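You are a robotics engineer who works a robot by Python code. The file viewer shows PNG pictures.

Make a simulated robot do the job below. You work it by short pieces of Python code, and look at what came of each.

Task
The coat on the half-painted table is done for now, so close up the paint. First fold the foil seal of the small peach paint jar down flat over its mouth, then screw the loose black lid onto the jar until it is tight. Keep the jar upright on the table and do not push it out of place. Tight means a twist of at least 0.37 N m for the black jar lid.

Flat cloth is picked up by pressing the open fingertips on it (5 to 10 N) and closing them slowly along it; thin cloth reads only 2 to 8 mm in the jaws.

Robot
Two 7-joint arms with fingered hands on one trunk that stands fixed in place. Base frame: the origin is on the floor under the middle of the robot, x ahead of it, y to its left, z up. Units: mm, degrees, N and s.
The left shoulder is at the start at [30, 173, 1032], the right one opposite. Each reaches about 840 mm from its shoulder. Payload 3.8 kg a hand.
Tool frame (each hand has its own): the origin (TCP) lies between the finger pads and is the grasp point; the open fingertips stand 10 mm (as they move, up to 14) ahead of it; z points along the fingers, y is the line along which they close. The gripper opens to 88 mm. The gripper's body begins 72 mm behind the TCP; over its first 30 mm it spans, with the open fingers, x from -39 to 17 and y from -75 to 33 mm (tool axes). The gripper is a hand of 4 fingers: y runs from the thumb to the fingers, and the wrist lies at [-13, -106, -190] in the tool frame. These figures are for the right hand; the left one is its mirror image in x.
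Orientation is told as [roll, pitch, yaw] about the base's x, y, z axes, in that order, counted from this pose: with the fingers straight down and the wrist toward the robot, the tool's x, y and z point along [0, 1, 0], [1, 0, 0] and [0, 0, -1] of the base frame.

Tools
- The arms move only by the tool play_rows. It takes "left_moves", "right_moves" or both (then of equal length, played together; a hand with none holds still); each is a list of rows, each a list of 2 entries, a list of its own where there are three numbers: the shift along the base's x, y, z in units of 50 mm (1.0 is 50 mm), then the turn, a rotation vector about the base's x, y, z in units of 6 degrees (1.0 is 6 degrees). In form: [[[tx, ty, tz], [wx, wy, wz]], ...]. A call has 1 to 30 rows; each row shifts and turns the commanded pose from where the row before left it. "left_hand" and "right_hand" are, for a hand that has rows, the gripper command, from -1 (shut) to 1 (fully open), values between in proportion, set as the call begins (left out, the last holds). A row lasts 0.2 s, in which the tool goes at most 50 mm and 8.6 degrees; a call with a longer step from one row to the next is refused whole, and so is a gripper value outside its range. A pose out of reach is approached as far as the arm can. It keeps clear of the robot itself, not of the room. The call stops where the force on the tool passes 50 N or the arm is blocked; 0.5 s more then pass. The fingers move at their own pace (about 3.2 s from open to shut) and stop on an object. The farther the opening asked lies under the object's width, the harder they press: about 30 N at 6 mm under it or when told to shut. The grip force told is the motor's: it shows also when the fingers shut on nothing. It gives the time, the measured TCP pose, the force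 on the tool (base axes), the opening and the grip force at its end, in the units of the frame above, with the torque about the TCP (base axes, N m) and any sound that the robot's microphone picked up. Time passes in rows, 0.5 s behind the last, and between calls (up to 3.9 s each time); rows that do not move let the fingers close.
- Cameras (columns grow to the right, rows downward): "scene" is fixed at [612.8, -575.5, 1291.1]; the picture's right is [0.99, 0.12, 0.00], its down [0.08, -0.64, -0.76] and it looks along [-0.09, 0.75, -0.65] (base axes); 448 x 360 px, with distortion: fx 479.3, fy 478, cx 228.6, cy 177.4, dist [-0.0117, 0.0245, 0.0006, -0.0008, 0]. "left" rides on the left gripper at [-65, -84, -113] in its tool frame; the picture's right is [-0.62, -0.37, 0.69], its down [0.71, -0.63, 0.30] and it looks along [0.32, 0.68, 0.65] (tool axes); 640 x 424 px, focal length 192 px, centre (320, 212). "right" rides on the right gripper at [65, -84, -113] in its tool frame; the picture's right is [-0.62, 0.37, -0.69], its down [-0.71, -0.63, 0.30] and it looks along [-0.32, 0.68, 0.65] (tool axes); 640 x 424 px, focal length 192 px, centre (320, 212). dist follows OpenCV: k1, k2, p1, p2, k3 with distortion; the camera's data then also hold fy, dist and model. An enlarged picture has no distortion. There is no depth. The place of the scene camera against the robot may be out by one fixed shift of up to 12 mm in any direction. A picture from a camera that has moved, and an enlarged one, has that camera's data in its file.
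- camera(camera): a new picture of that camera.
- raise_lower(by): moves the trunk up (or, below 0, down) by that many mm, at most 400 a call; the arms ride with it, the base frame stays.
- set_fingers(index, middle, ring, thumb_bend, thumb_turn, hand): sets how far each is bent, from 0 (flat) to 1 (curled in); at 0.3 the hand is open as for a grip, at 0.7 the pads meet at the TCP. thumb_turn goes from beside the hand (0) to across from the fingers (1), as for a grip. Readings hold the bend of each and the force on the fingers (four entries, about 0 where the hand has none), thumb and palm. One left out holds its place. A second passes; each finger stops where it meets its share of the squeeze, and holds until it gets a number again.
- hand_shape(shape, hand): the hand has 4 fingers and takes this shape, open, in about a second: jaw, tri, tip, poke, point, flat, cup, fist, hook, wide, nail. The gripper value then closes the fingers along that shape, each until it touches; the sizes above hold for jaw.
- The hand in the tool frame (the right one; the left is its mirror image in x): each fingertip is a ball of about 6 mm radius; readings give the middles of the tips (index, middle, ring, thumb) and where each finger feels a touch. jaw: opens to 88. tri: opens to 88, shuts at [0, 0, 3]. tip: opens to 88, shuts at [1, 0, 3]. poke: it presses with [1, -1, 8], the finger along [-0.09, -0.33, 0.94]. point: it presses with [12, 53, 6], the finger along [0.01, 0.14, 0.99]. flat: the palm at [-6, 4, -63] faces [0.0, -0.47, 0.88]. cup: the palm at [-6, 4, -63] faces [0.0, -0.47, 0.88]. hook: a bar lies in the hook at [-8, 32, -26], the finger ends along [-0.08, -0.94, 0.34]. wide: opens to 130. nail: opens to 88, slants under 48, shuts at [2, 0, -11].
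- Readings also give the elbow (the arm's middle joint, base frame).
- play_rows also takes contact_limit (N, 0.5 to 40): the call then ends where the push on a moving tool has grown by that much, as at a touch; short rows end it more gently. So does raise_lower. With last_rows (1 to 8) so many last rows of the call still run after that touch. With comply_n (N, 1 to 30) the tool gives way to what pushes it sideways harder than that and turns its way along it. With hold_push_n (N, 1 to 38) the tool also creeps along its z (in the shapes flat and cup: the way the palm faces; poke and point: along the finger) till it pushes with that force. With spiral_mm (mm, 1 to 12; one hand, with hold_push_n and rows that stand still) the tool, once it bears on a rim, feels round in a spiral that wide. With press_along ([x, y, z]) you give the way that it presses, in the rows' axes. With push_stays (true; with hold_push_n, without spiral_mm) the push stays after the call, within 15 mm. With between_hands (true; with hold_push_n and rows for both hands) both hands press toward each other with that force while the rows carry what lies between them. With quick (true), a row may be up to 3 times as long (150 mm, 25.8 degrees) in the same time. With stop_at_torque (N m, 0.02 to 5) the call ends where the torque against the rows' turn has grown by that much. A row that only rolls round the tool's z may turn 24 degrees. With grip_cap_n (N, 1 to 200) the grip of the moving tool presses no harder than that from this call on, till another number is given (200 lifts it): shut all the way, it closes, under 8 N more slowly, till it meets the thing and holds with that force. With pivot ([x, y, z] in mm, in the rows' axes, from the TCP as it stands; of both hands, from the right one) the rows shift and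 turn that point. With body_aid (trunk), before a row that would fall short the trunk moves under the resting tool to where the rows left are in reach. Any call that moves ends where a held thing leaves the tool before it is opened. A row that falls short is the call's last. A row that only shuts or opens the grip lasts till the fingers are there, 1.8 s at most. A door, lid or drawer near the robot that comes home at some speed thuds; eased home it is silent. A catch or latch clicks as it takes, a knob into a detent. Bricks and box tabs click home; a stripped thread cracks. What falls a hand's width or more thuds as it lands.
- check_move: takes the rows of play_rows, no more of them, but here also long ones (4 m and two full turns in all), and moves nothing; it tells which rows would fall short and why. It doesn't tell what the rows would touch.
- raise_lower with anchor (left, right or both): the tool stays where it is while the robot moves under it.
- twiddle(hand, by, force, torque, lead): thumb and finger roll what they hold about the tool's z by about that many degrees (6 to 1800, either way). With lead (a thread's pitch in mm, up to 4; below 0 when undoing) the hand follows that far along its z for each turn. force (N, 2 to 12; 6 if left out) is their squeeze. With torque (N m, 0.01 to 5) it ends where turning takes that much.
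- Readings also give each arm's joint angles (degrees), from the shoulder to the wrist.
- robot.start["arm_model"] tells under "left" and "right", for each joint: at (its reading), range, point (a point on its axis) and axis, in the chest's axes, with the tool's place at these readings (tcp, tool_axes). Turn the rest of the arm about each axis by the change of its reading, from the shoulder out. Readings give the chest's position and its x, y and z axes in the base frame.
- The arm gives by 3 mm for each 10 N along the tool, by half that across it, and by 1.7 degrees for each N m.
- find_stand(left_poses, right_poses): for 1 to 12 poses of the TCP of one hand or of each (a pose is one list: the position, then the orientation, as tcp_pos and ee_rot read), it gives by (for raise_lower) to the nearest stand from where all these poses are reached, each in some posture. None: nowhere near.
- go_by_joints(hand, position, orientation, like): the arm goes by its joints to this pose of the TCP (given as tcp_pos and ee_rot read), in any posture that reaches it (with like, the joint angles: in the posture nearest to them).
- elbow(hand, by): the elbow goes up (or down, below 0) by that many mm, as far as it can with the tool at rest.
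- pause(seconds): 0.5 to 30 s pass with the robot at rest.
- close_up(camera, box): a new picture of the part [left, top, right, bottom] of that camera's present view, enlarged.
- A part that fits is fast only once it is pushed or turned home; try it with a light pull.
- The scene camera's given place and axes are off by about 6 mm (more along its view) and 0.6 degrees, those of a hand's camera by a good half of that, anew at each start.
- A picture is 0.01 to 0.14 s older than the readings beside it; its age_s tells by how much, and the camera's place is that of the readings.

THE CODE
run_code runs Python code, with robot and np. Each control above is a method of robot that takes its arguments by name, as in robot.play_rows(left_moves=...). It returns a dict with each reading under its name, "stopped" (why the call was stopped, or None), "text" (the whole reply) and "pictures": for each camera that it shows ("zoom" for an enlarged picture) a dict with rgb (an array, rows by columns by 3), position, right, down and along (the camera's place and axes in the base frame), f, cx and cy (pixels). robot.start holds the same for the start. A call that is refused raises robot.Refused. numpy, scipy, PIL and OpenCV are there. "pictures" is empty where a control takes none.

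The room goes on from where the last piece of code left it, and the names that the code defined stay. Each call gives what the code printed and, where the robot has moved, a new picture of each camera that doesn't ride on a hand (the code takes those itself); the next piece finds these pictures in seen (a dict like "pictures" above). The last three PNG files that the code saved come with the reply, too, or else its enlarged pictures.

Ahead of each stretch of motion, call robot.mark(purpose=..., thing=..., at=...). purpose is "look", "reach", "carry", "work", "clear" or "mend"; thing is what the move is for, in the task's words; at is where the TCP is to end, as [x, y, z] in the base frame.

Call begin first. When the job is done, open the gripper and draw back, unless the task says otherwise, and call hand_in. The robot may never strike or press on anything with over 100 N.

Request:
begin()

```text
The code runs in /workdir/runs/start0.
time: 0.0
left_tcp_pos: [603.6, 101.1, 959.6]
left_ee_rot: [0.0, 0.0, 0.0]
left_ft_force: [-0.6, -0.8, 0.4]
left_wrist_torque: [-0.01, 0.0, 0.02]
left_grip_width: 87.4
left_grasp_force: 0.1
left_shape: jaw
left_bend: [0.3, 0.3, 0.3, 0.3, 0.97]
left_finger forces: [0.0, 0.0, 0.0, 0.0, 0.0, 0.0]
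left_fingertips: [[-5.0, 49.0, 1.8], [8.5, 50.0, 3.6], [23.3, 50.5, 0.6], [0.1, -50.2, 0.9]]
left_joint angles: [-36.0, 41.1, -36.3, 90.8, -4.3, 19.9, 11.0]
left_elbow: [232.4, 135.0, 1280.4]
right_tcp_pos: [409.6, -216.9, 880.0]
right_ee_rot: [0.0, -0.1, -0.1]
right_ft_force: [0.4, 0.0, -0.7]
right_wrist_torque: [0.0, 0.03, 0.06]
right_grip_width: 87.6
right_grasp_force: 0.1
right_shape: jaw
right_bend: [0.3, 0.3, 0.3, 0.3, 0.97]
right_finger forces: [0.0, 0.0, 0.0, 0.0, 0.0, 0.0]
right_fingertips: [[5.3, 49.5, 1.8], [-9.2, 50.5, 2.9], [-23.0, 50.1, -0.2], [-0.5, -50.1, 1.1]]
right_joint angles: [-13.5, 14.9, -23.6, 139.4, 22.5, -14.1, -37.9]
right_elbow: [145.6, -262.7, 1320.9]
trunk travel left (down, up): [-39.0, 551.0]
chest position: [0.4, -0.0, 1031.0]
chest axes: [[1.0, -0.0002, -0.0003], [0.0002, 1.0, 0.0001], [0.0003, -0.0001, 1.0]]
at 0 s; pictures: scene
```

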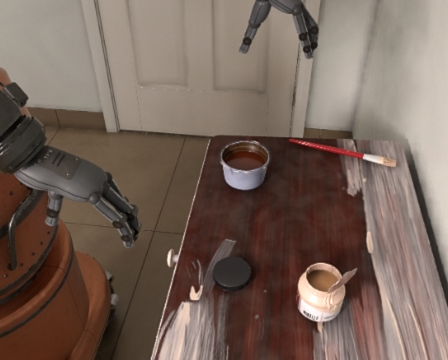

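```python
from PIL import Image
import json
def save(p,name,scale=1):
    im=Image.fromarray(np.asarray(p['rgb']).astype('uint8'))
    if scale!=1: im=im.resize((int(im.width*scale),int(im.height*scale)),Image.LANCZOS)
    im.save(name)
def info(p): return {k:(v if k!='rgb' else np.shape(v)) for k,v in p.items()}
print(robot.start.keys())
print(robot.start['arm_model'])
S0=robot.start['pictures']['scene']; print(info(S0))
z1=robot.close_up(camera='scene',box=[280,245,375,335]); print(z1['text']); print(info(z1['pictures']['zoom']))
save(z1['pictures']['zoom'],'z1.png')
L0=robot.camera(camera='left')['pictures']['left']; R0=robot.camera(camera='right')['pictures']['right']
print(info(L0),info(R0))
save(L0,'L0.png',1.5); save(R0,'R0.png',1.5)
```

```text
dict_keys(['stopped', 'text', 'time', 'left_tcp_pos', 'left_ee_rot', 'left_ft_force', 'left_wrist_torque', 'left_grip_width', 'left_grasp_force', 'left_shape', 'left_bend', 'left_finger forces', 'left_fingertips', 'left_joint angles', 'left_elbow', 'right_tcp_pos', 'right_ee_rot', 'right_ft_force', 'right_wrist_torque', 'right_grip_width', 'right_grasp_force', 'right_shape', 'right_bend', 'right_finger forces', 'right_fingertips', 'right_joint angles', 'right_elbow', 'trunk travel left (down, up)', 'chest position', 'chest axes', 'pictures', 'arm_model'])
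{'left': {'at': [-36.0, 41.06, -36.33, 90.76, -4.34, 19.87, 11.02], 'range': [[-129.0, 129.0], [-84.0, 118.0], [-147.0, 147.0], [2.0, 147.0], [-164.0, 164.0], [-115.0, 115.0], [-172.0, 172.0]], 'point': [[29.8, 119.3, -148.3], [29.7, 173.5, 0.3], [81.1, 163.4, 81.6], [230.8, 137.6, 252.2], [329.3, 127.6, 229.4], [497.8, 114.4, 118.1], [540.0, 114.4, 62.2]], 'axis': [[-0.0003, 0.343, 0.9394], [0.5879, 0.7599, -0.2773], [-0.5312, 0.1041, -0.8408], [0.1121, 0.9923, 0.0521], [-0.8326, 0.0652, 0.55], [0.1528, 0.9815, 0.1149], [-0.6021, 0.0002, 0.7984]], 'slides': [False, False, False, False, False, False, False], 'tcp': [603.8, 101.8, -71.6], 'tool_axes': [[0.0002, 1.0, -0.0002], [1.0, -0.0002, 0.0004], [0.0004, -0.0002, -1.0]]}, 'right': {'at': [-13.46, 14.94, -23.58, 139.45, 22.55, -14.12, -37.89], 'range': [[-129.0, 129.0], [-84.0, 118.0], [-147.0, 147.0], [2.0, 147.0], [-164.0, 164.0], [-115.0, 115.0], [-172.0, 172.0]], 'point': [[29.8, -119.2, -148.3], [29.7, -173.4, 0.3], [53.9, -200.0, 90.1], [144.3, -265.2, 289.5], [216.8, -259.8, 218.4], [303.9, -229.5, 38.3], [346.0, -229.5, -17.6]], 'axis': [[0.0003, 0.3429, -0.9394], [-0.2329, 0.9136, 0.3334], [0.2504, -0.2749, 0.9283], [0.1625, 0.9572, 0.2396], [0.4302, 0.1498, -0.8902], [0.4906, 0.789, 0.3698], [0.6021, -0.0001, -0.7985]], 'slides': [False, False, False, False, False, False, False], 'tcp': [409.8, -216.9, -151.5], 'tool_axes': [[0.0003, 1.0, 0.0001], [1.0, -0.0003, 0.0003], [0.0003, 0.0001, -1.0]]}}
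{'position': array([ 612.8, -575.5, 1291.1]), 'right': array([0.9925, 0.1224, 0.    ]), 'down': array([ 0.0795, -0.6449, -0.7601]), 'along': array([-0.093 ,  0.7544, -0.6498]), 'f': 479.3, 'cx': 228.6, 'cy': 177.4, 'fy': 478.0, 'dist': array([-0.0117,  0.0245,  0.0006, -0.0008,  0.    ]), 'model': 'radial', 'age_s': 0.114, 'rgb': (360, 448, 3)}
3.96 times; it has an f, cx and cy of its own
{'position': array([ 612.8, -575.5, 1291.1]), 'right': array([0.9925, 0.1224, 0.    ]), 'down': array([ 0.0795, -0.6449, -0.7601]), 'along': array([-0.093 ,  0.7544, -0.6498]), 'f': 1900.3, 'cx': -168.9, 'cy': -268.8, 'age_s': 0.114, 'rgb': (358, 448, 3)}
{'position': array([ 520. ,   35.5, 1071.5]), 'right': array([-0.3685, -0.6196, -0.6931]), 'down': array([-0.6307,  0.7144, -0.3033]), 'along': array([ 0.6829,  0.3254, -0.654 ]), 'f': 191.6, 'cx': 320.0, 'cy': 212.0, 'age_s': 0.037, 'rgb': (424, 640, 3)} {'position': array([ 326. , -150.9,  991.5]), 'right': array([ 0.3687, -0.6198,  0.6928]), 'down': array([-0.6299, -0.7147, -0.3042]), 'along': array([ 0.6835, -0.3242, -0.6539]), 'f': 191.6, 'cx': 320.0, 'cy': 212.0, 'age_s': 0.047, 'rgb': (424, 640, 3)}
at 0 s; pictures: z1.png, L0.png, R0.png
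```

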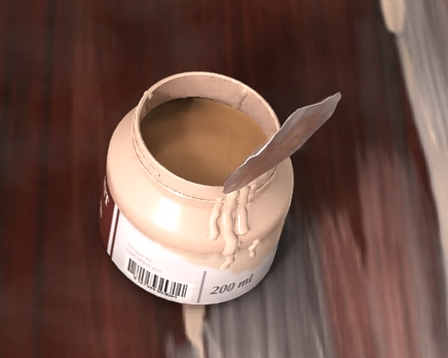

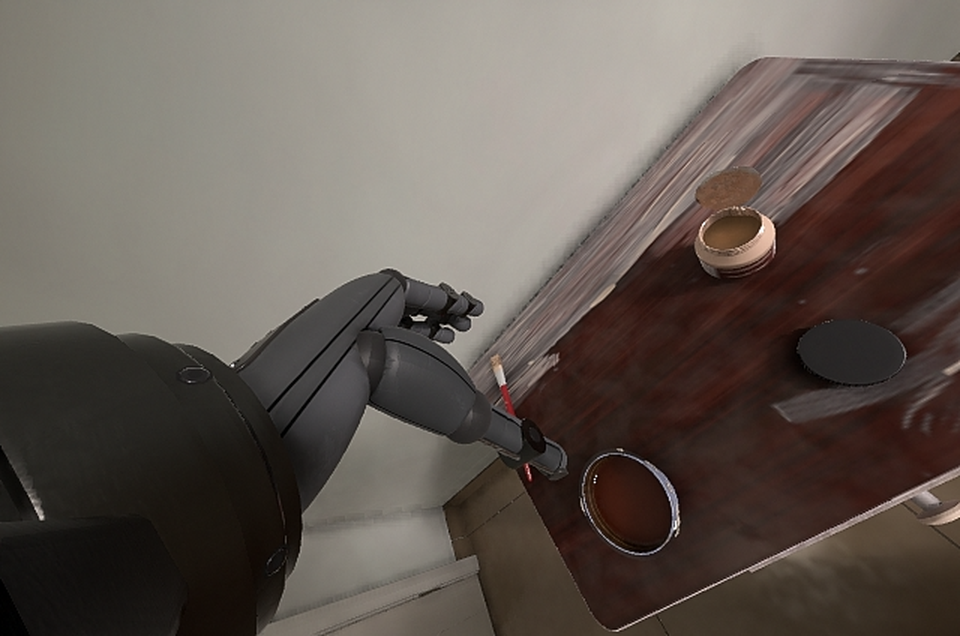

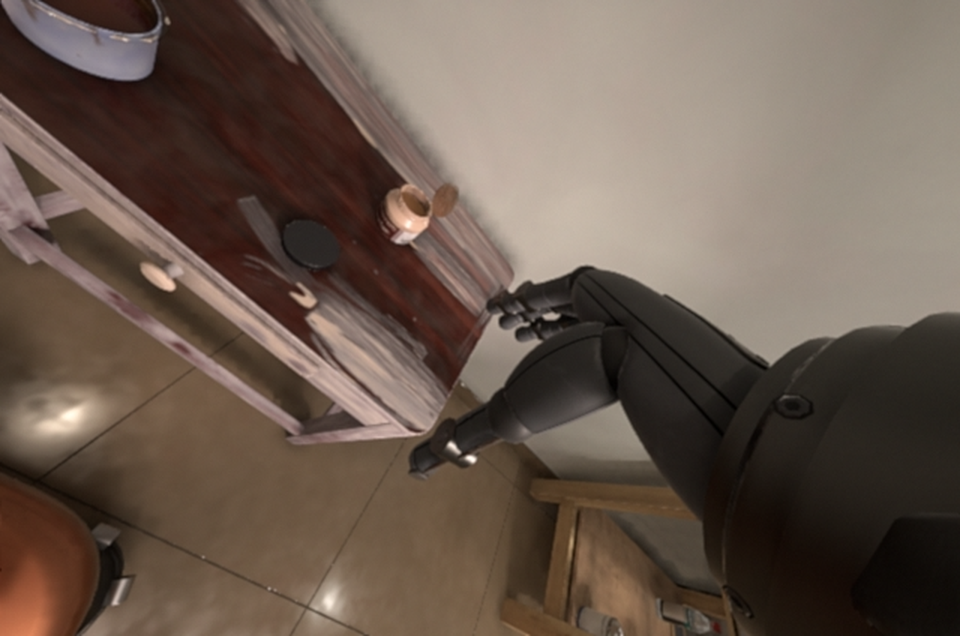

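```python
def zoom(cam,box,name=None,scale=1):
    p=robot.close_up(camera=cam,box=box)['pictures']['zoom']
    if name: save(p,name,scale)
    return p
JS=zoom('scene',[288,257,363,327],'JS.png',2)
JL=zoom('left',[435,102,545,192],'JL.png',1.5)
JR=zoom('right',[225,105,331,176],'JR.png',1.5)
for p in (JS,JL,JR): print(info(p))
```

```text
{'position': array([ 612.8, -575.5, 1291.1]), 'right': array([0.9925, 0.1224, 0.    ]), 'down': array([ 0.0795, -0.6449, -0.7601]), 'along': array([-0.093 ,  0.7544, -0.6498]), 'f': 2442.3, 'cx': -270.6, 'cy': -406.9, 'age_s': 0.114, 'rgb': (358, 448, 3)}
{'position': array([ 520. ,   35.5, 1071.5]), 'right': array([-0.3685, -0.6196, -0.6931]), 'down': array([-0.6307,  0.7144, -0.3033]), 'along': array([ 0.6829,  0.3254, -0.654 ]), 'f': 902.6, 'cx': -480.9, 'cy': 518.2, 'age_s': 0.037, 'rgb': (424, 640, 3)}
{'position': array([ 326. , -150.9,  991.5]), 'right': array([ 0.3687, -0.6198,  0.6928]), 'down': array([-0.6299, -0.7147, -0.3042]), 'along': array([ 0.6835, -0.3242, -0.6539]), 'f': 1144.1, 'cx': 570.8, 'cy': 639.0, 'age_s': 0.047, 'rgb': (424, 640, 3)}
at 0 s; pictures: JS.png, JL.png, JR.png
```

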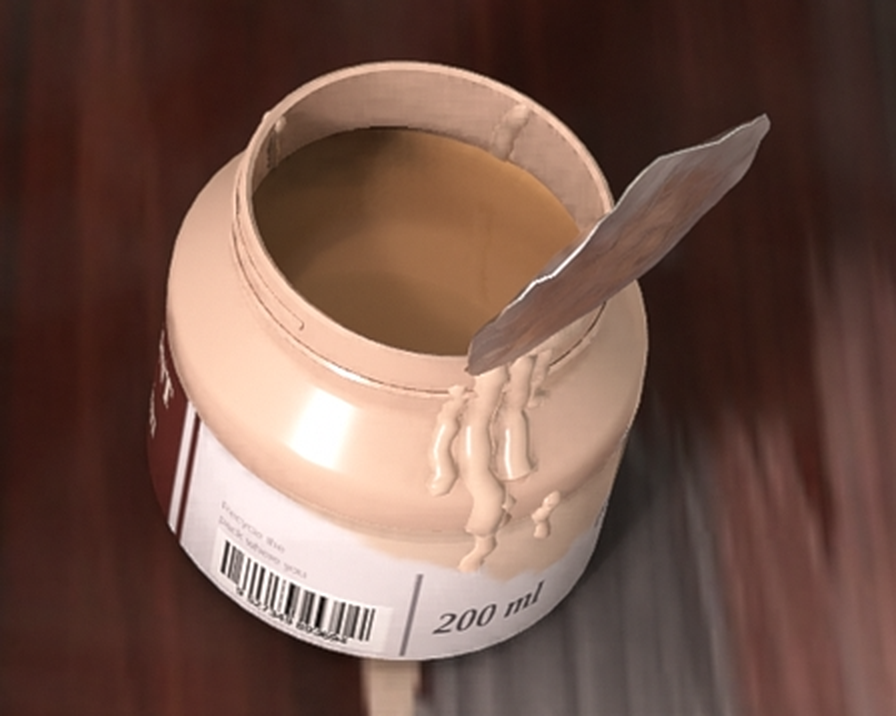

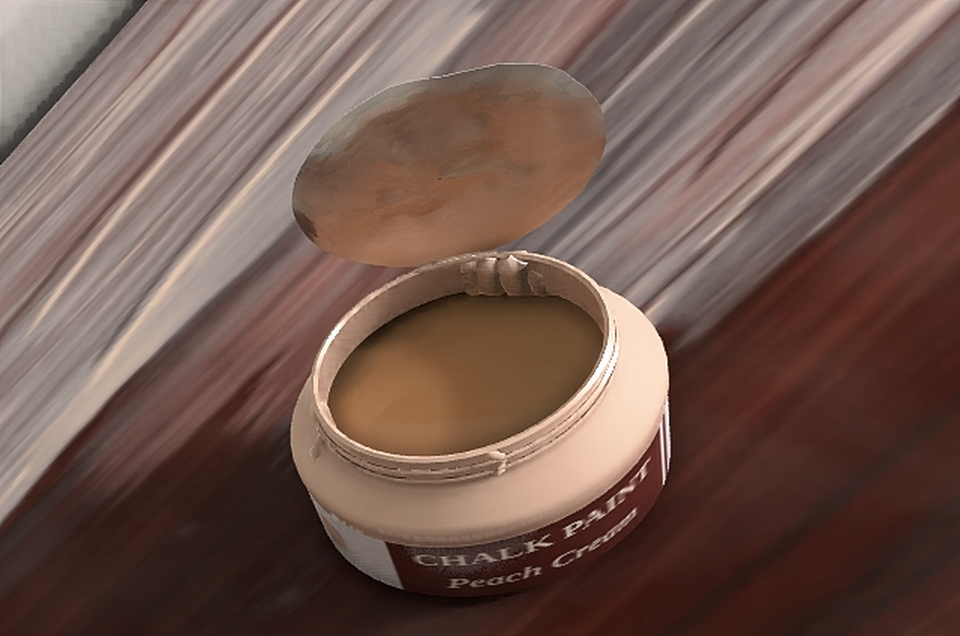

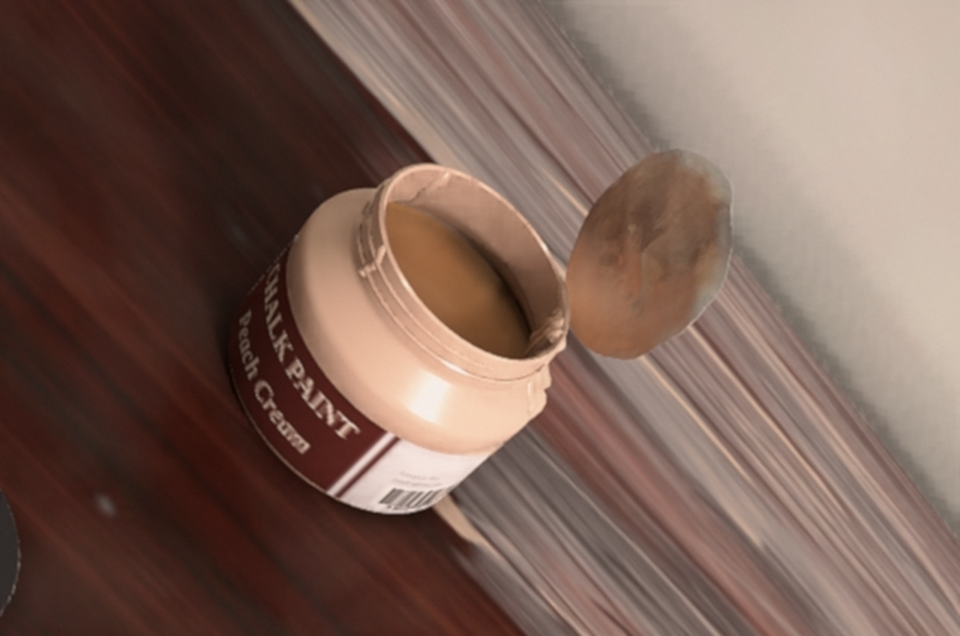

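```python
CS=zoom('scene',[195,243,270,303],'CS.png',2)
CL=zoom('left',[512,200,618,271],'CL.png',1.5)
CR=zoom('right',[154,127,260,198],'CR.png',1.5)
for p in (CS,CL,CR): print(info(p))
```

```text
{'position': array([ 612.8, -575.5, 1291.1]), 'right': array([0.9925, 0.1224, 0.    ]), 'down': array([ 0.0795, -0.6449, -0.7601]), 'along': array([-0.093 ,  0.7544, -0.6498]), 'f': 2854.4, 'cx': 200.5, 'cy': -391.9, 'age_s': 0.114, 'rgb': (358, 448, 3)}
{'position': array([ 520. ,   35.5, 1071.5]), 'right': array([-0.3685, -0.6196, -0.6931]), 'down': array([-0.6307,  0.7144, -0.3033]), 'along': array([ 0.6829,  0.3254, -0.654 ]), 'f': 1144.1, 'cx': -1143.1, 'cy': 71.7, 'age_s': 0.037, 'rgb': (424, 640, 3)}
{'position': array([ 326. , -150.9,  991.5]), 'right': array([ 0.3687, -0.6198,  0.6928]), 'down': array([-0.6299, -0.7147, -0.3042]), 'along': array([ 0.6835, -0.3242, -0.6539]), 'f': 1144.1, 'cx': 994.8, 'cy': 507.6, 'age_s': 0.047, 'rgb': (424, 640, 3)}
at 0 s; pictures: CS.png, CL.png, CR.png
```

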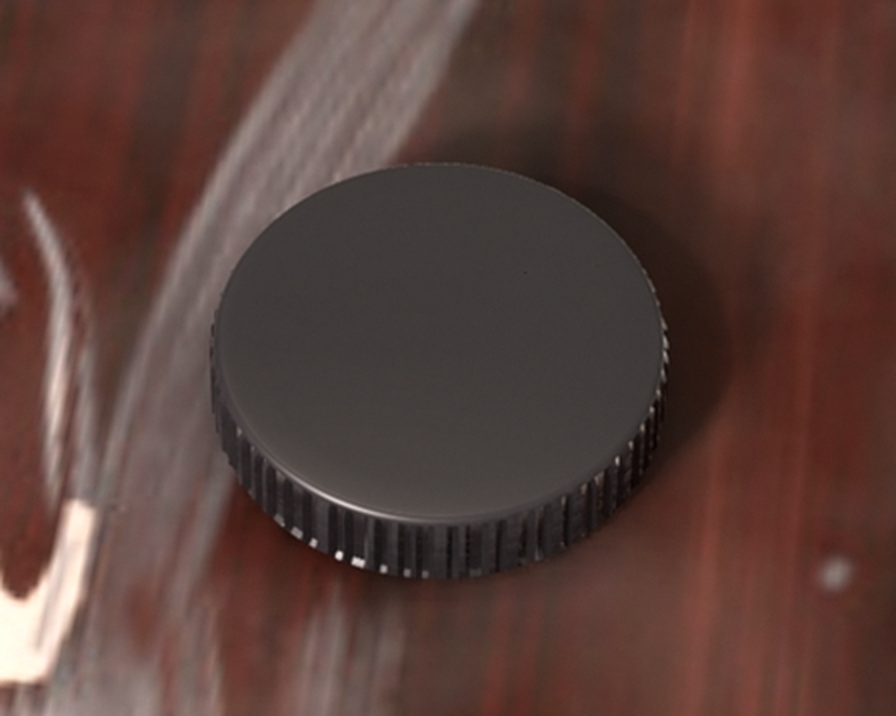

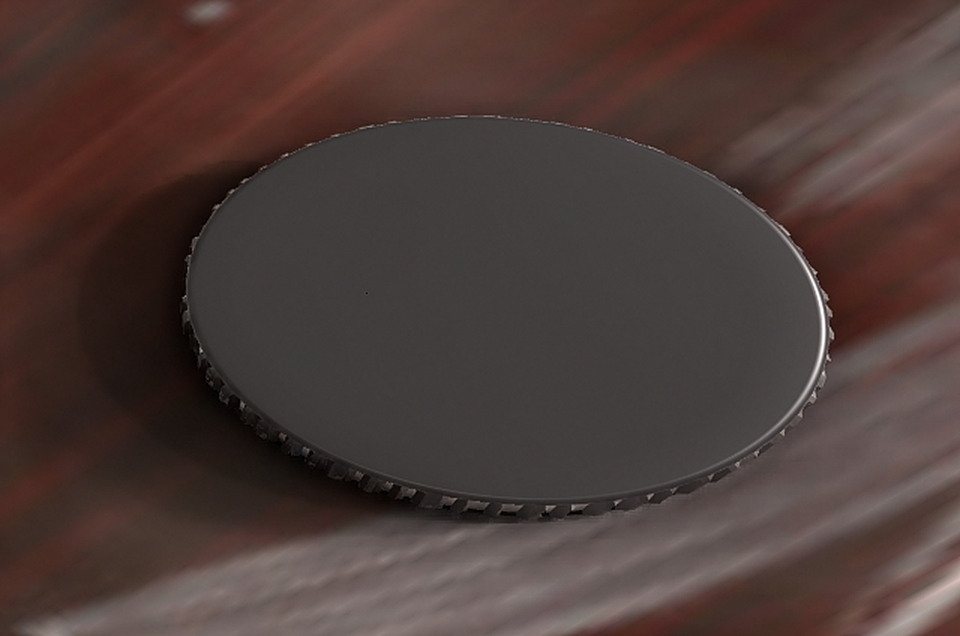

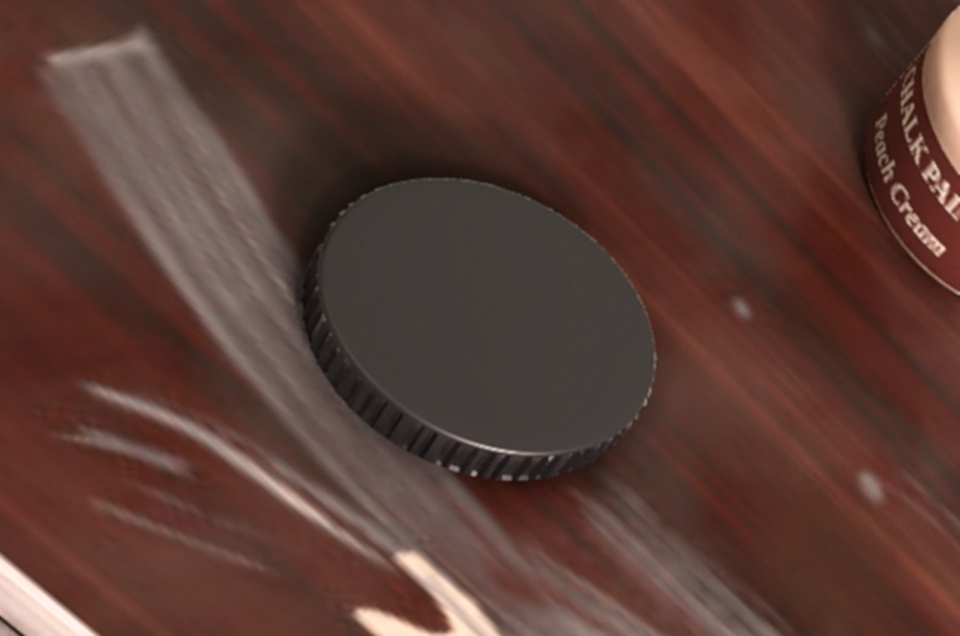

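```python
from scipy.optimize import least_squares
from scipy.spatial.transform import Rotation as Rot
from PIL import ImageDraw
def ray(p,u,v,s=1):
    u=(u+0.5)/s-0.5; v=(v+0.5)/s-0.5
    d=p['along']+p['right']*(u-p['cx'])/p['f']+p['down']*(v-p['cy'])/p.get('fy',p['f'])
    return np.array(p['position'],float),d/np.linalg.norm(d)
def proj(p,X,s=1):
    X=np.atleast_2d(X)-p['position']
    z=X@p['along']
    uv=np.c_[p['cx']+p['f']*(X@p['right'])/z, p['cy']+p.get('fy',p['f'])*(X@p['down'])/z]
    return (uv+0.5)*s-0.5
def tri(obs):
    A=np.zeros((3,3));b=np.zeros(3); rs=[]
    for p,u,v,s in obs:
        o,d=ray(p,u,v,s); M=np.eye(3)-np.outer(d,d);A+=M;b+=M@o; rs.append((o,M))
    X=np.linalg.solve(A,b)
    return X.round(1),[np.round(M@(X-o),1) for o,M in rs]
def onz(p,u,v,s,z):
    o,d=ray(p,u,v,s); return o+d*(z-o[2])/d[2]
def circ(c,r,n=90):
    t=np.linspace(0,2*np.pi,n); return np.c_[c[0]+r*np.cos(t),c[1]+r*np.sin(t),np.full(n,c[2])]
def fitz(p,pts,s,z):
    P=np.array([onz(p,u,v,s,z) for u,v in pts])[:,:2]
    f=least_squares(lambda q:np.linalg.norm(P-q[:2],axis=1)-q[2],[*P.mean(0),25])
    return f.x.round(1),np.abs(f.fun).max().round(2)
print('speck',tri([(CS,835,573,2),(CL,208,11,1.5),(CR,741,307,1.5)]))
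print('speck LR',tri([(CL,208,11,1.5),(CR,741,307,1.5)]))
print('drip',tri([(JS,268,116,2),(JL,497,456,1.5),(JR,379,256,1.5)]))
print('drip LR',tri([(JL,497,456,1.5),(JR,379,256,1.5)]))
rimS=[(400,61),(330,73),(275,110),(241,185),(262,262),(330,325),(420,354),(590,160),(520,98),(612,205)]
rimL=[(313,390),(330,335),(380,290),(520,250),(580,270),(610,325),(585,390),(520,438),(420,459),(345,438)]
rimR=[(425,164),(390,180),(380,215),(400,280),(460,340),(520,360),(560,340),(565,275),(520,213),(470,176)]
lidS=[(440,163),(330,186),(240,265),(216,350),(250,445),(330,502),(440,522),(560,496),(640,425),(663,345),(630,250),(550,186)]
lidL=[(480,117),(330,141),(230,196),(188,290),(230,385),(330,458),(550,503),(700,475),(800,405),(828,330),(790,240),(660,152)]
lidR=[(440,179),(360,200),(320,270),(350,360),(430,430),(540,454),(620,425),(655,350),(620,265),(530,200)]
for z in (760,770,780,790,800):
    print(z,'lid',fitz(CS,lidS,2,z),fitz(CL,lidL,1.5,z),fitz(CR,lidR,1.5,z))
for z in (800,810,820,830,840,850):
    print(z,'rim',fitz(JS,rimS,2,z),fitz(JL,rimL,1.5,z),fitz(JR,rimR,1.5,z))
```

```text
speck (array([613.7, -92.3, 629.7]), [array([-0.1, -2. , -1.4]), array([-1.8, -0. , -0.4]), array([1.9, 2. , 1.8])])
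speck LR (array([616.7, -93.9, 622.3]), [array([-0.4,  0.5, -0.2]), array([ 0.4, -0.5,  0.2])])
drip (array([676.3, -90. , 694.1]), [array([-1.3, -2.6, -2.3]), array([-0.5,  0.2, -0.3]), array([1.8, 2.4, 2.5])])
drip LR (array([679.2, -91.9, 687.9]), [array([-0.2,  0.3, -0.2]), array([ 0.2, -0.3,  0.2])])
760 lid (array([ 565.7, -157.8,   26.2]), np.float64(0.38)) (array([547.5, -40.7,  22.6]), np.float64(0.24)) (array([476.1, -98.5,  20.7]), np.float64(0.4))
770 lid (array([ 566.6, -165.7,   25.7]), np.float64(0.38)) (array([546.7, -38.3,  21.8]), np.float64(0.23)) (array([ 469.6, -100.8,   19.8]), np.float64(0.38))
780 lid (array([ 567.5, -173.5,   25.2]), np.float64(0.37)) (array([545.8, -35.8,  21.1]), np.float64(0.22)) (array([ 463.1, -103.1,   18.9]), np.float64(0.36))
790 lid (array([ 568.4, -181.4,   24.7]), np.float64(0.36)) (array([544.9, -33.4,  20.4]), np.float64(0.22)) (array([ 456.7, -105.3,   18.1]), np.float64(0.35))
800 lid (array([ 569.3, -189.3,   24.2]), np.float64(0.35)) (array([544. , -30.9,  19.7]), np.float64(0.21)) (array([ 450.2, -107.6,   17.2]), np.float64(0.33))
800 rim (array([ 685.7, -184.3,   22.8]), np.float64(0.45)) (array([650.9, -66.3,  19.5]), np.float64(0.36)) (array([ 566.4, -122.3,   17.8]), np.float64(1.01))
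810 rim (array([ 684.2, -192.3,   22.3]), np.float64(0.44)) (array([646.1, -62.6,  18.8]), np.float64(0.34)) (array([ 553.8, -123.8,   16.8]), np.float64(0.95))
820 rim (array([ 682.7, -200.2,   21.9]), np.float64(0.43)) (array([641.3, -58.8,  18.1]), np.float64(0.33)) (array([ 541.3, -125.3,   15.9]), np.float64(0.9))
830 rim (array([ 681.2, -208.2,   21.4]), np.float64(0.42)) (array([636.4, -55.1,  17.4]), np.float64(0.32)) (array([ 528.7, -126.8,   15. ]), np.float64(0.85))
840 rim (array([ 679.7, -216.2,   21. ]), np.float64(0.41)) (array([631.6, -51.3,  16.7]), np.float64(0.3)) (array([ 516.2, -128.3,   14. ]), np.float64(0.8))
850 rim (array([ 678.3, -224.1,   20.5]), np.float64(0.4)) (array([626.8, -47.6,  15.9]), np.float64(0.29)) (array([ 503.6, -129.8,   13.1]), np.float64(0.74))
at 0 s; pictures: none, as the robot has not moved
```

```python
for z in (630,635,640,645,650):
    print(z,'lid',fitz(CS,lidS,2,z),fitz(CL,lidL,1.5,z),fitz(CR,lidR,1.5,z))
for z in (680,685,690,695,700):
    print(z,'rim',fitz(JS,rimS,2,z),fitz(JL,rimL,1.5,z),fitz(JR,rimR,1.5,z))
save(S0,'S0.png',2.5)
HS=zoom('scene',[0,120,160,260],'HS.png',2)
HS2=zoom('scene',[230,0,330,80],'HS2.png',2)
```

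```text
630 lid (array([554.2, -55.6,  32.6]), np.float64(0.48)) (array([559. , -72.5,  32. ]), np.float64(0.34)) (array([560.4, -69.1,  32.4]), np.float64(0.62))
635 lid (array([554.7, -59.5,  32.3]), np.float64(0.47)) (array([558.6, -71.3,  31.6]), np.float64(0.33)) (array([557.2, -70.3,  31.9]), np.float64(0.61))
640 lid (array([555.1, -63.4,  32.1]), np.float64(0.47)) (array([558.1, -70.1,  31.3]), np.float64(0.33)) (array([553.9, -71.4,  31.5]), np.float64(0.6))
645 lid (array([555.5, -67.4,  31.8]), np.float64(0.47)) (array([557.7, -68.8,  30.9]), np.float64(0.33)) (array([550.7, -72.5,  31. ]), np.float64(0.6))
650 lid (array([556. , -71.3,  31.6]), np.float64(0.46)) (array([557.3, -67.6,  30.5]), np.float64(0.32)) (array([547.4, -73.7,  30.6]), np.float64(0.59))
680 rim (array([703.5, -88.7,  28.4]), np.float64(0.56)) (array([ 708.8, -111.3,   28.2]), np.float64(0.51)) (array([ 717. , -104.4,   28.9]), np.float64(1.64))
685 rim (array([702.8, -92.7,  28.2]), np.float64(0.55)) (array([ 706.3, -109.5,   27.8]), np.float64(0.51)) (array([ 710.8, -105.1,   28.4]), np.float64(1.61))
690 rim (array([702. , -96.7,  27.9]), np.float64(0.55)) (array([ 703.9, -107.6,   27.4]), np.float64(0.5)) (array([ 704.5, -105.8,   27.9]), np.float64(1.58))
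695 rim (array([ 701.3, -100.7,   27.7]), np.float64(0.55)) (array([ 701.5, -105.7,   27.1]), np.float64(0.49)) (array([ 698.2, -106.6,   27.5]), np.float64(1.56))
700 rim (array([ 700.5, -104.6,   27.5]), np.float64(0.54)) (array([ 699.1, -103.8,   26.7]), np.float64(0.49)) (array([ 691.9, -107.3,   27. ]), np.float64(1.53))
at 0 s; pictures: S0.png, HS.png, HS2.png
```

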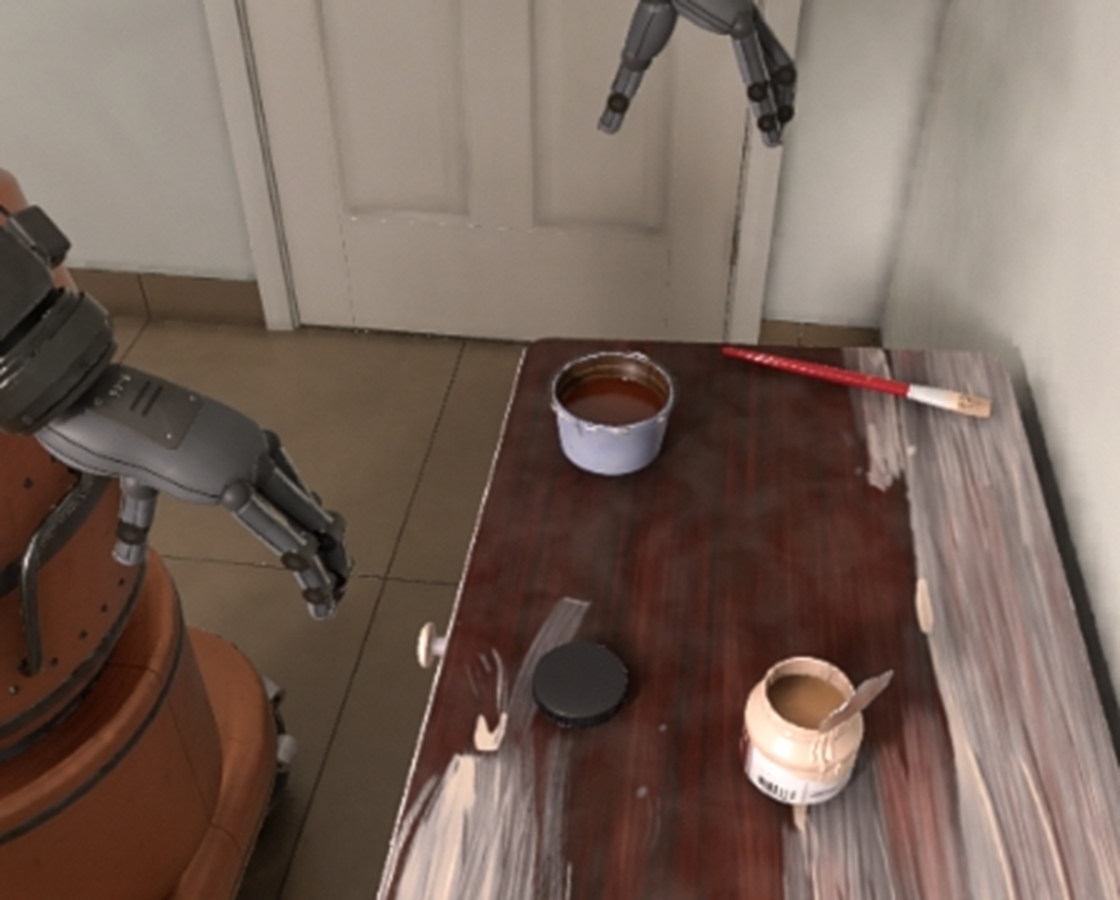

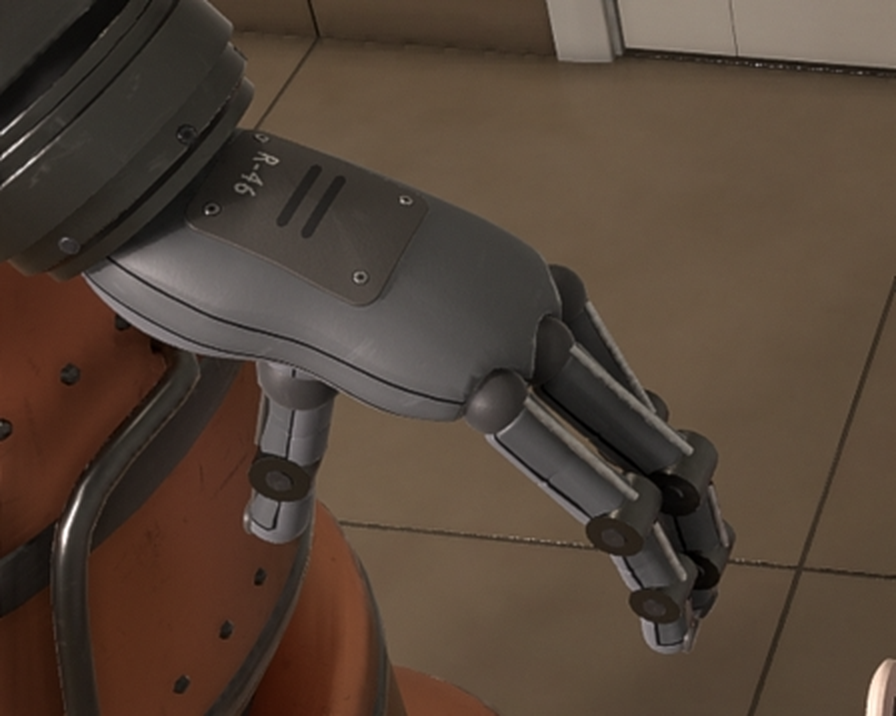

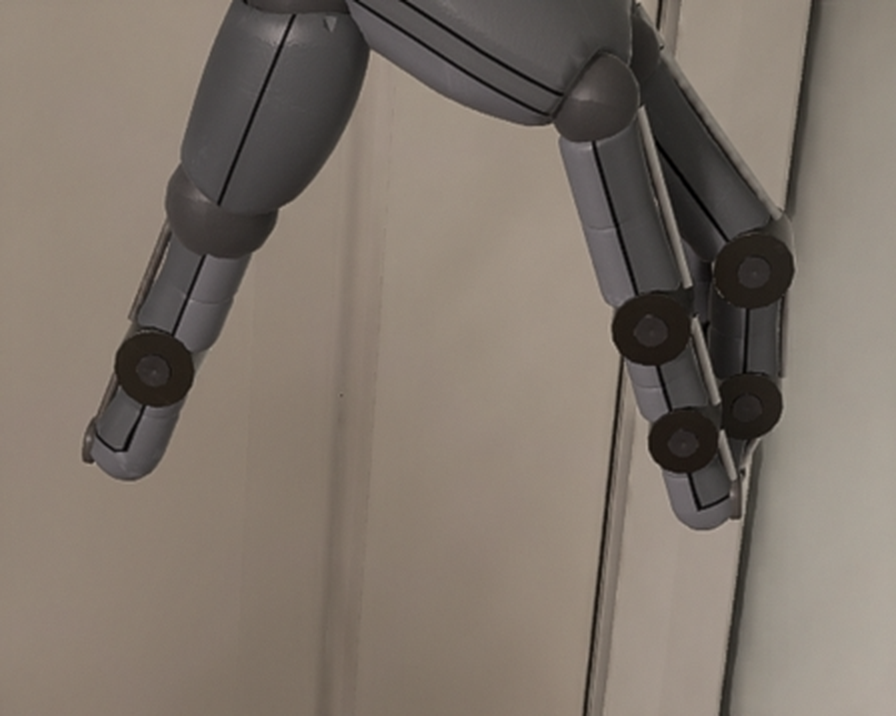

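```python
def adj(p,q):
    R=Rot.from_rotvec(np.radians(q[3:6])).as_matrix(); o=dict(p)
    o['position']=p['position']+q[:3]
    for k in('right','down','along'): o[k]=R@p[k]
    return o
def perp(p,u,v,s,X):
    o,d=ray(p,u,v,s); w=X-o; return w-d*(w@d)
def circres(p,pts,s,c,r,n=np.array([0,0,1.])):
    out=[]
    e1=np.cross(n,[1,0.1,0.2]);e1/=np.linalg.norm(e1);e2=np.cross(n,e1)
    t=np.linspace(0,2*np.pi,721)
    P=c+r*(np.outer(np.cos(t),e1)+np.outer(np.sin(t),e2))
    uv=proj(p,P,s); k=((c-p['position'])@p['along'])/p['f']/s
    for u,v in pts:
        dd=np.linalg.norm(uv[:-1]-[u,v],axis=1); i=dd.argmin(); tv=uv[i+1]-uv[i-1 if i else -2]; tv/=np.linalg.norm(tv)
        w=np.array([u,v])-uv[i]
        out.append((tv[0]*w[1]-tv[1]*w[0])*k)
    return np.array(out)
foilL=[(293,200),(315,145),(370,98),(440,76),(520,63),(580,85),(606,135),(580,190),(520,235),(400,267),(330,252)]
foilR=[(680,149),(720,170),(733,220),(720,285),(680,335),(625,358),(582,340),(568,270),(595,205),(635,165)]
foilS=[(766,116),(660,158),(560,265),(470,345),(470,372),(540,340),(640,270),(735,185)]
def foil(c,r,az,ang,rf):
    h=np.array([np.cos(az),np.sin(az),0]); H=c+r*h
    u=-h*np.cos(ang)+np.array([0,0,1])*np.sin(ang)
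    n=h*np.sin(ang)+np.array([0,0,1])*np.cos(ang)
    return H,H+u*rf,n
def res(x):
    qs,ql,qr=x[:6],x[6:12],x[12:18]; c=x[18:21];r=x[21];lc=x[22:25];lr=x[25];sp=x[26:29];dr=x[29:32];az,ang,rf=x[32:35]
    out=[qs[:3]/7,qs[3:]/0.5,ql[:3]/2.5,ql[3:]/0.3,qr[:3]/2.5,qr[3:]/0.3]
    for p,q,pts,s in((JS,qs,rimS,2),(JL,ql,rimL,1.5),(JR,qr,rimR,1.5)): out.append(circres(adj(p,q),pts,s,c,r)/0.6)
    for p,q,pts,s in((CS,qs,lidS,2),(CL,ql,lidL,1.5),(CR,qr,lidR,1.5)): out.append(circres(adj(p,q),pts,s,lc,lr)/0.5)
    H,fc,n=foil(c,r,az,ang,rf)
    for p,q,pts,s in((JS,qs,foilS,2),(JL,ql,foilL,1.5),(JR,qr,foilR,1.5)): out.append(circres(adj(p,q),pts,s,fc,rf,n)/1.5)
    for p,q,u,v,s in[(CS,qs,835,573,2),(CL,ql,208,11,1.5),(CR,qr,741,307,1.5)]: out.append(perp(adj(p,q),u,v,s,sp)/0.5)
    for p,q,u,v,s in[(JS,qs,268,116,2),(JL,ql,497,456,1.5),(JR,qr,379,256,1.5)]: out.append(perp(adj(p,q),u,v,s,dr)/0.8)
    for p,u,v,X in[(HS2,130,446,(553.4,101.2,958.7)),(HS2,703,496,(652.6,96.1,957.8)),(HS,278,517,(359.5,-217.4,878.9)),(HS,667,630,(459.7,-239.9,880.2))]:
        out.append(perp(adj(p,qs),u,v,2,np.array(X))/1.5)
    return np.concatenate(out)
x0=np.r_[np.zeros(18),704,-107,690,27.5,558,-70,635,31.5,616,-93,622,679,-92,689,np.radians(-40),np.radians(110),27]
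f=least_squares(res,x0,diff_step=None,x_scale=1.0); x=f.x
np.set_printoptions(suppress=True,precision=2,linewidth=150)
print('qs',x[:6],'ql',x[6:12],'qr',x[12:18]);print('rim',x[18:22],'lid',x[22:26],'speck',x[26:29],'drip',x[29:32],'foil',np.degrees(x[32:34]),x[34]); print(f.cost,f.fun[-12:]*1.5)
cov=np.linalg.inv(f.jac.T@f.jac); print(np.sqrt(np.diag(cov))[18:])
QS,QL,QR=x[:6],x[6:12],x[12:18]; RIM=x[18:21].copy(); LID=x[22:25].copy(); TZ=x[28]; X0=x.copy()
def overlay(p,curves,name,s):
    im=Image.fromarray(np.asarray(p['rgb']).astype('uint8')); im=im.resize((int(im.width*s),int(im.height*s)),Image.LANCZOS); d=ImageDraw.Draw(im)
    for P in curves:
        for u,v in proj(p,P,s): d.ellipse([u-1,v-1,u+1,v+1],fill=(0,255,0))
    im.save(name)
H,fc,n=foil(RIM,x[21],*x[32:35]); e1=np.cross(n,[0,0,1]);e1/=np.linalg.norm(e1);e2=np.cross(n,e1);t=np.linspace(0,6.28,60)
cur=[circ(RIM,x[21]),circ([*RIM[:2],TZ+2],36),circ([*RIM[:2],TZ+42],36),fc+x[34]*(np.outer(np.cos(t),e1)+np.outer(np.sin(t),e2))]
print(H,fc,n)
overlay(adj(JS,QS),cur,'a.png',2);overlay(adj(JL,QL),cur,'b.png',1.5);overlay(adj(JR,QR),cur,'c.png',1.5)
Sa=adj(S0,QS)
for nm,u,v in[('corner near-left',527,341),('far-left',1010,352),('far edge',1115,740),('near edge',380,895),('pot base front',612,473),('brush end',725,352),('brush tip',990,408)]: print(nm,onz(Sa,u,v,2.5,TZ))
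print('pot',tri([(Sa,614,391,2.5),(adj(L0,QL),630,502,1.5)]))
```

```text
qs [ 2.88 -7.33 -2.51 -0.18 -0.23  0.26] ql [-0.99  1.31  2.71  0.05  0.03  0.05] qr [ 0.44 -0.72  0.2   0.04  0.17 -0.13]
rim [ 704.93 -107.15  688.38   27.78] lid [558.02 -70.79 632.58  32.05] speck [617.2  -94.21 619.55] drip [680.64 -92.02 685.86] foil [-47.13 102.92] 28.068131164948248
16.494993553348536 [-0.53  0.44  1.01  0.5   0.23  0.52 -0.35 -0.62 -0.34  0.3  -0.18 -0.26]
[1.63 1.94 2.71 0.19 1.39 2.03 3.07 0.21 1.56 2.02 3.23 1.65 2.02 2.82 0.01 0.01 0.35]
[ 723.83 -127.51  688.38] [ 728.1  -132.11  715.74] [ 0.66 -0.71 -0.22]
corner near-left [457.77 332.   619.55]
far-left [911.39 374.43 619.55]
far edge [916.22 -64.81 619.55]
near edge [ 458.42 -235.46  619.55]
pot base front [557.01 155.88 619.55]
brush end [645.08 339.07 619.55]
brush tip [881.29 285.72 619.55]
pot (array([550.5, 187.6, 680.5]), [array([-3.3, -0.6, -0.5]), array([3.3, 0.6, 0.5])])
at 0 s; pictures: a.png, b.png, c.png
```

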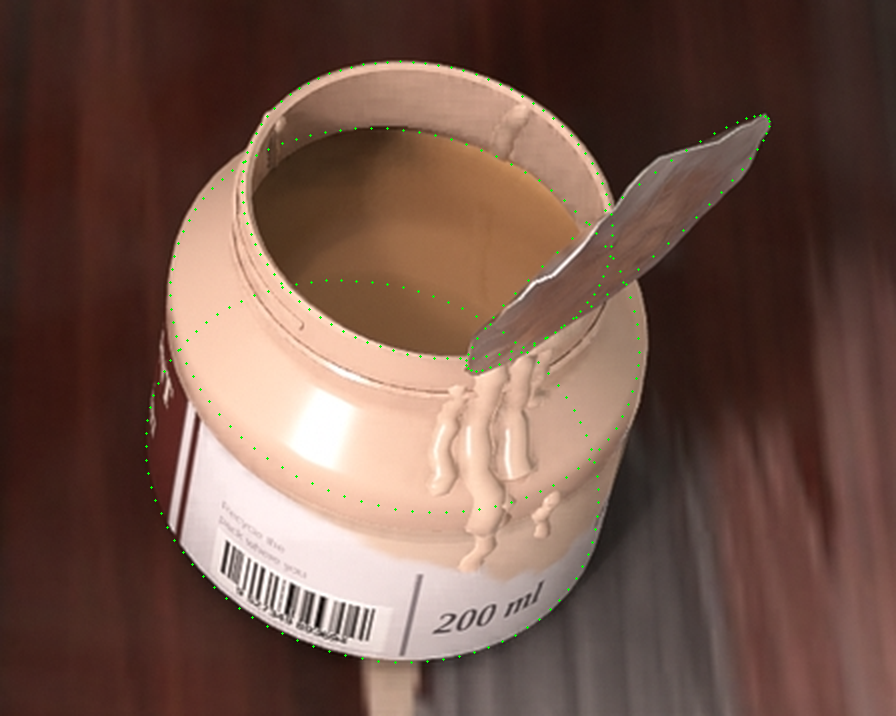

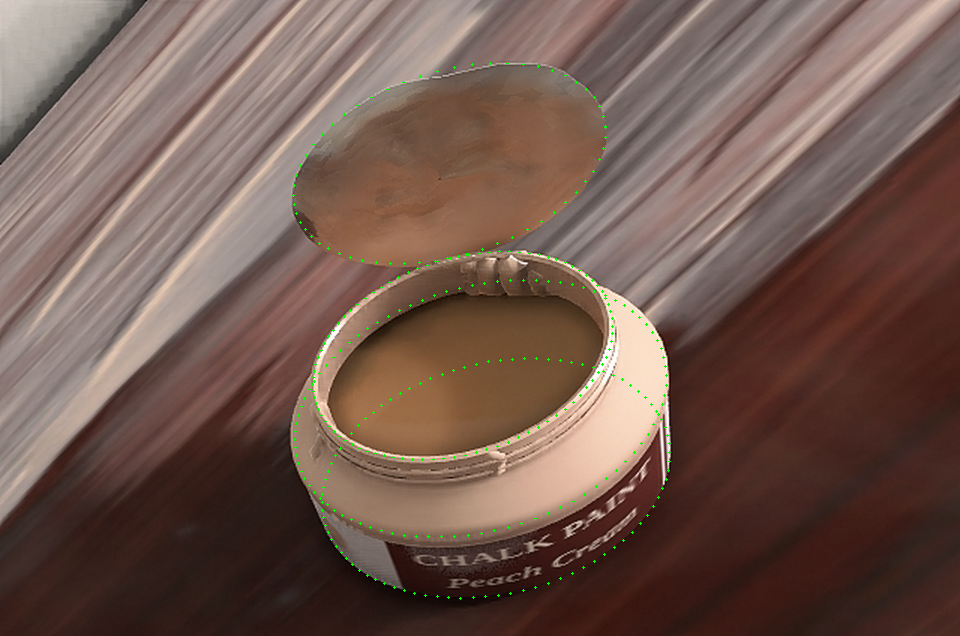

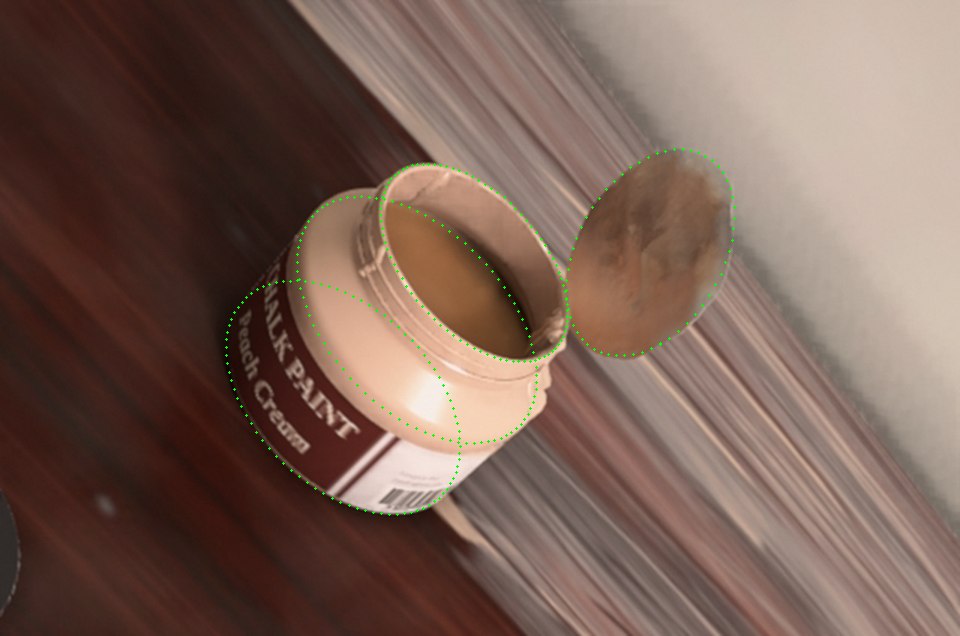

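```python
R0m=np.array([[0,1,0],[1,0,0],[0,0,-1.]]).T
def Rof(rpy): return Rot.from_euler('xyz',rpy,degrees=True).as_matrix()@R0m
def rpyof(R): return Rot.from_matrix(R@R0m.T).as_euler('xyz',degrees=True)
def leftR(az,tilt,roll=0):
    a,t=np.radians([az,tilt]); z=np.array([np.cos(a)*np.cos(t),np.sin(a)*np.cos(t),-np.sin(t)]); y=np.array([-np.sin(a),np.cos(a),0]); x=np.cross(y,z)
    return np.c_[x,y,z]@Rot.from_euler('z',roll,degrees=True).as_matrix()
for az in(-50,-60,-70,-80):
  for tl in (15,20,25):
    r=robot.find_stand(left_poses=[[705,-107,652,*map(float,rpyof(leftR(az,tl)))]])
    print(az,tl,rpyof(leftR(az,tl)),r['text'].replace('\n',' | '))
for yaw in (-50,-40,-30,-20,30,40,50,60,70):
    r=robot.find_stand(right_poses=[[705,-107,686,0,0,yaw]]); print(yaw,r['text'].replace('\n',' | '))
```

```text
-50 15 [-75.   0.  40.] by: None
-50 20 [-70.   0.  40.] by: None
-50 25 [-65.   0.  40.] by: None
-60 15 [-75.   0.  30.] by: None
-60 20 [-70.   0.  30.] by: None
-60 25 [-65.   0.  30.] by: None
-70 15 [-75.   0.  20.] by: None
-70 20 [-70.   0.  20.] by: None
-70 25 [-65.   0.  20.] by: None
-80 15 [-75.   0.  10.] by: None
-80 20 [-70.   0.  10.] by: None
-80 25 [-65.   0.  10.] by: None
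-50 by: None
-40 by: None
-30 by: None
-20 by: None
30 by: None
40 by: None
50 by: None
60 by: None
70 by: None
at 0 s; pictures: scene
```

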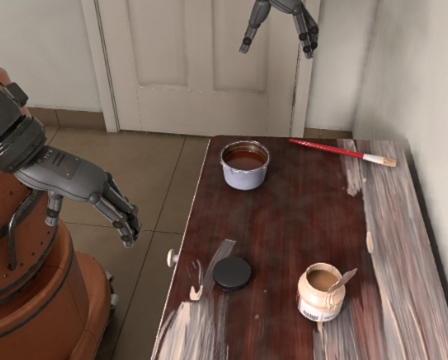

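```python
FL=zoom('left',[200,165,400,330],'FL.png',1.5)
FR=zoom('right',[240,165,440,330],'FR.png',1.5)
WS=zoom('scene',[0,50,150,260],'WS.png',2)
```

```text
at 0 s; pictures: FL.png, FR.png, WS.png
```

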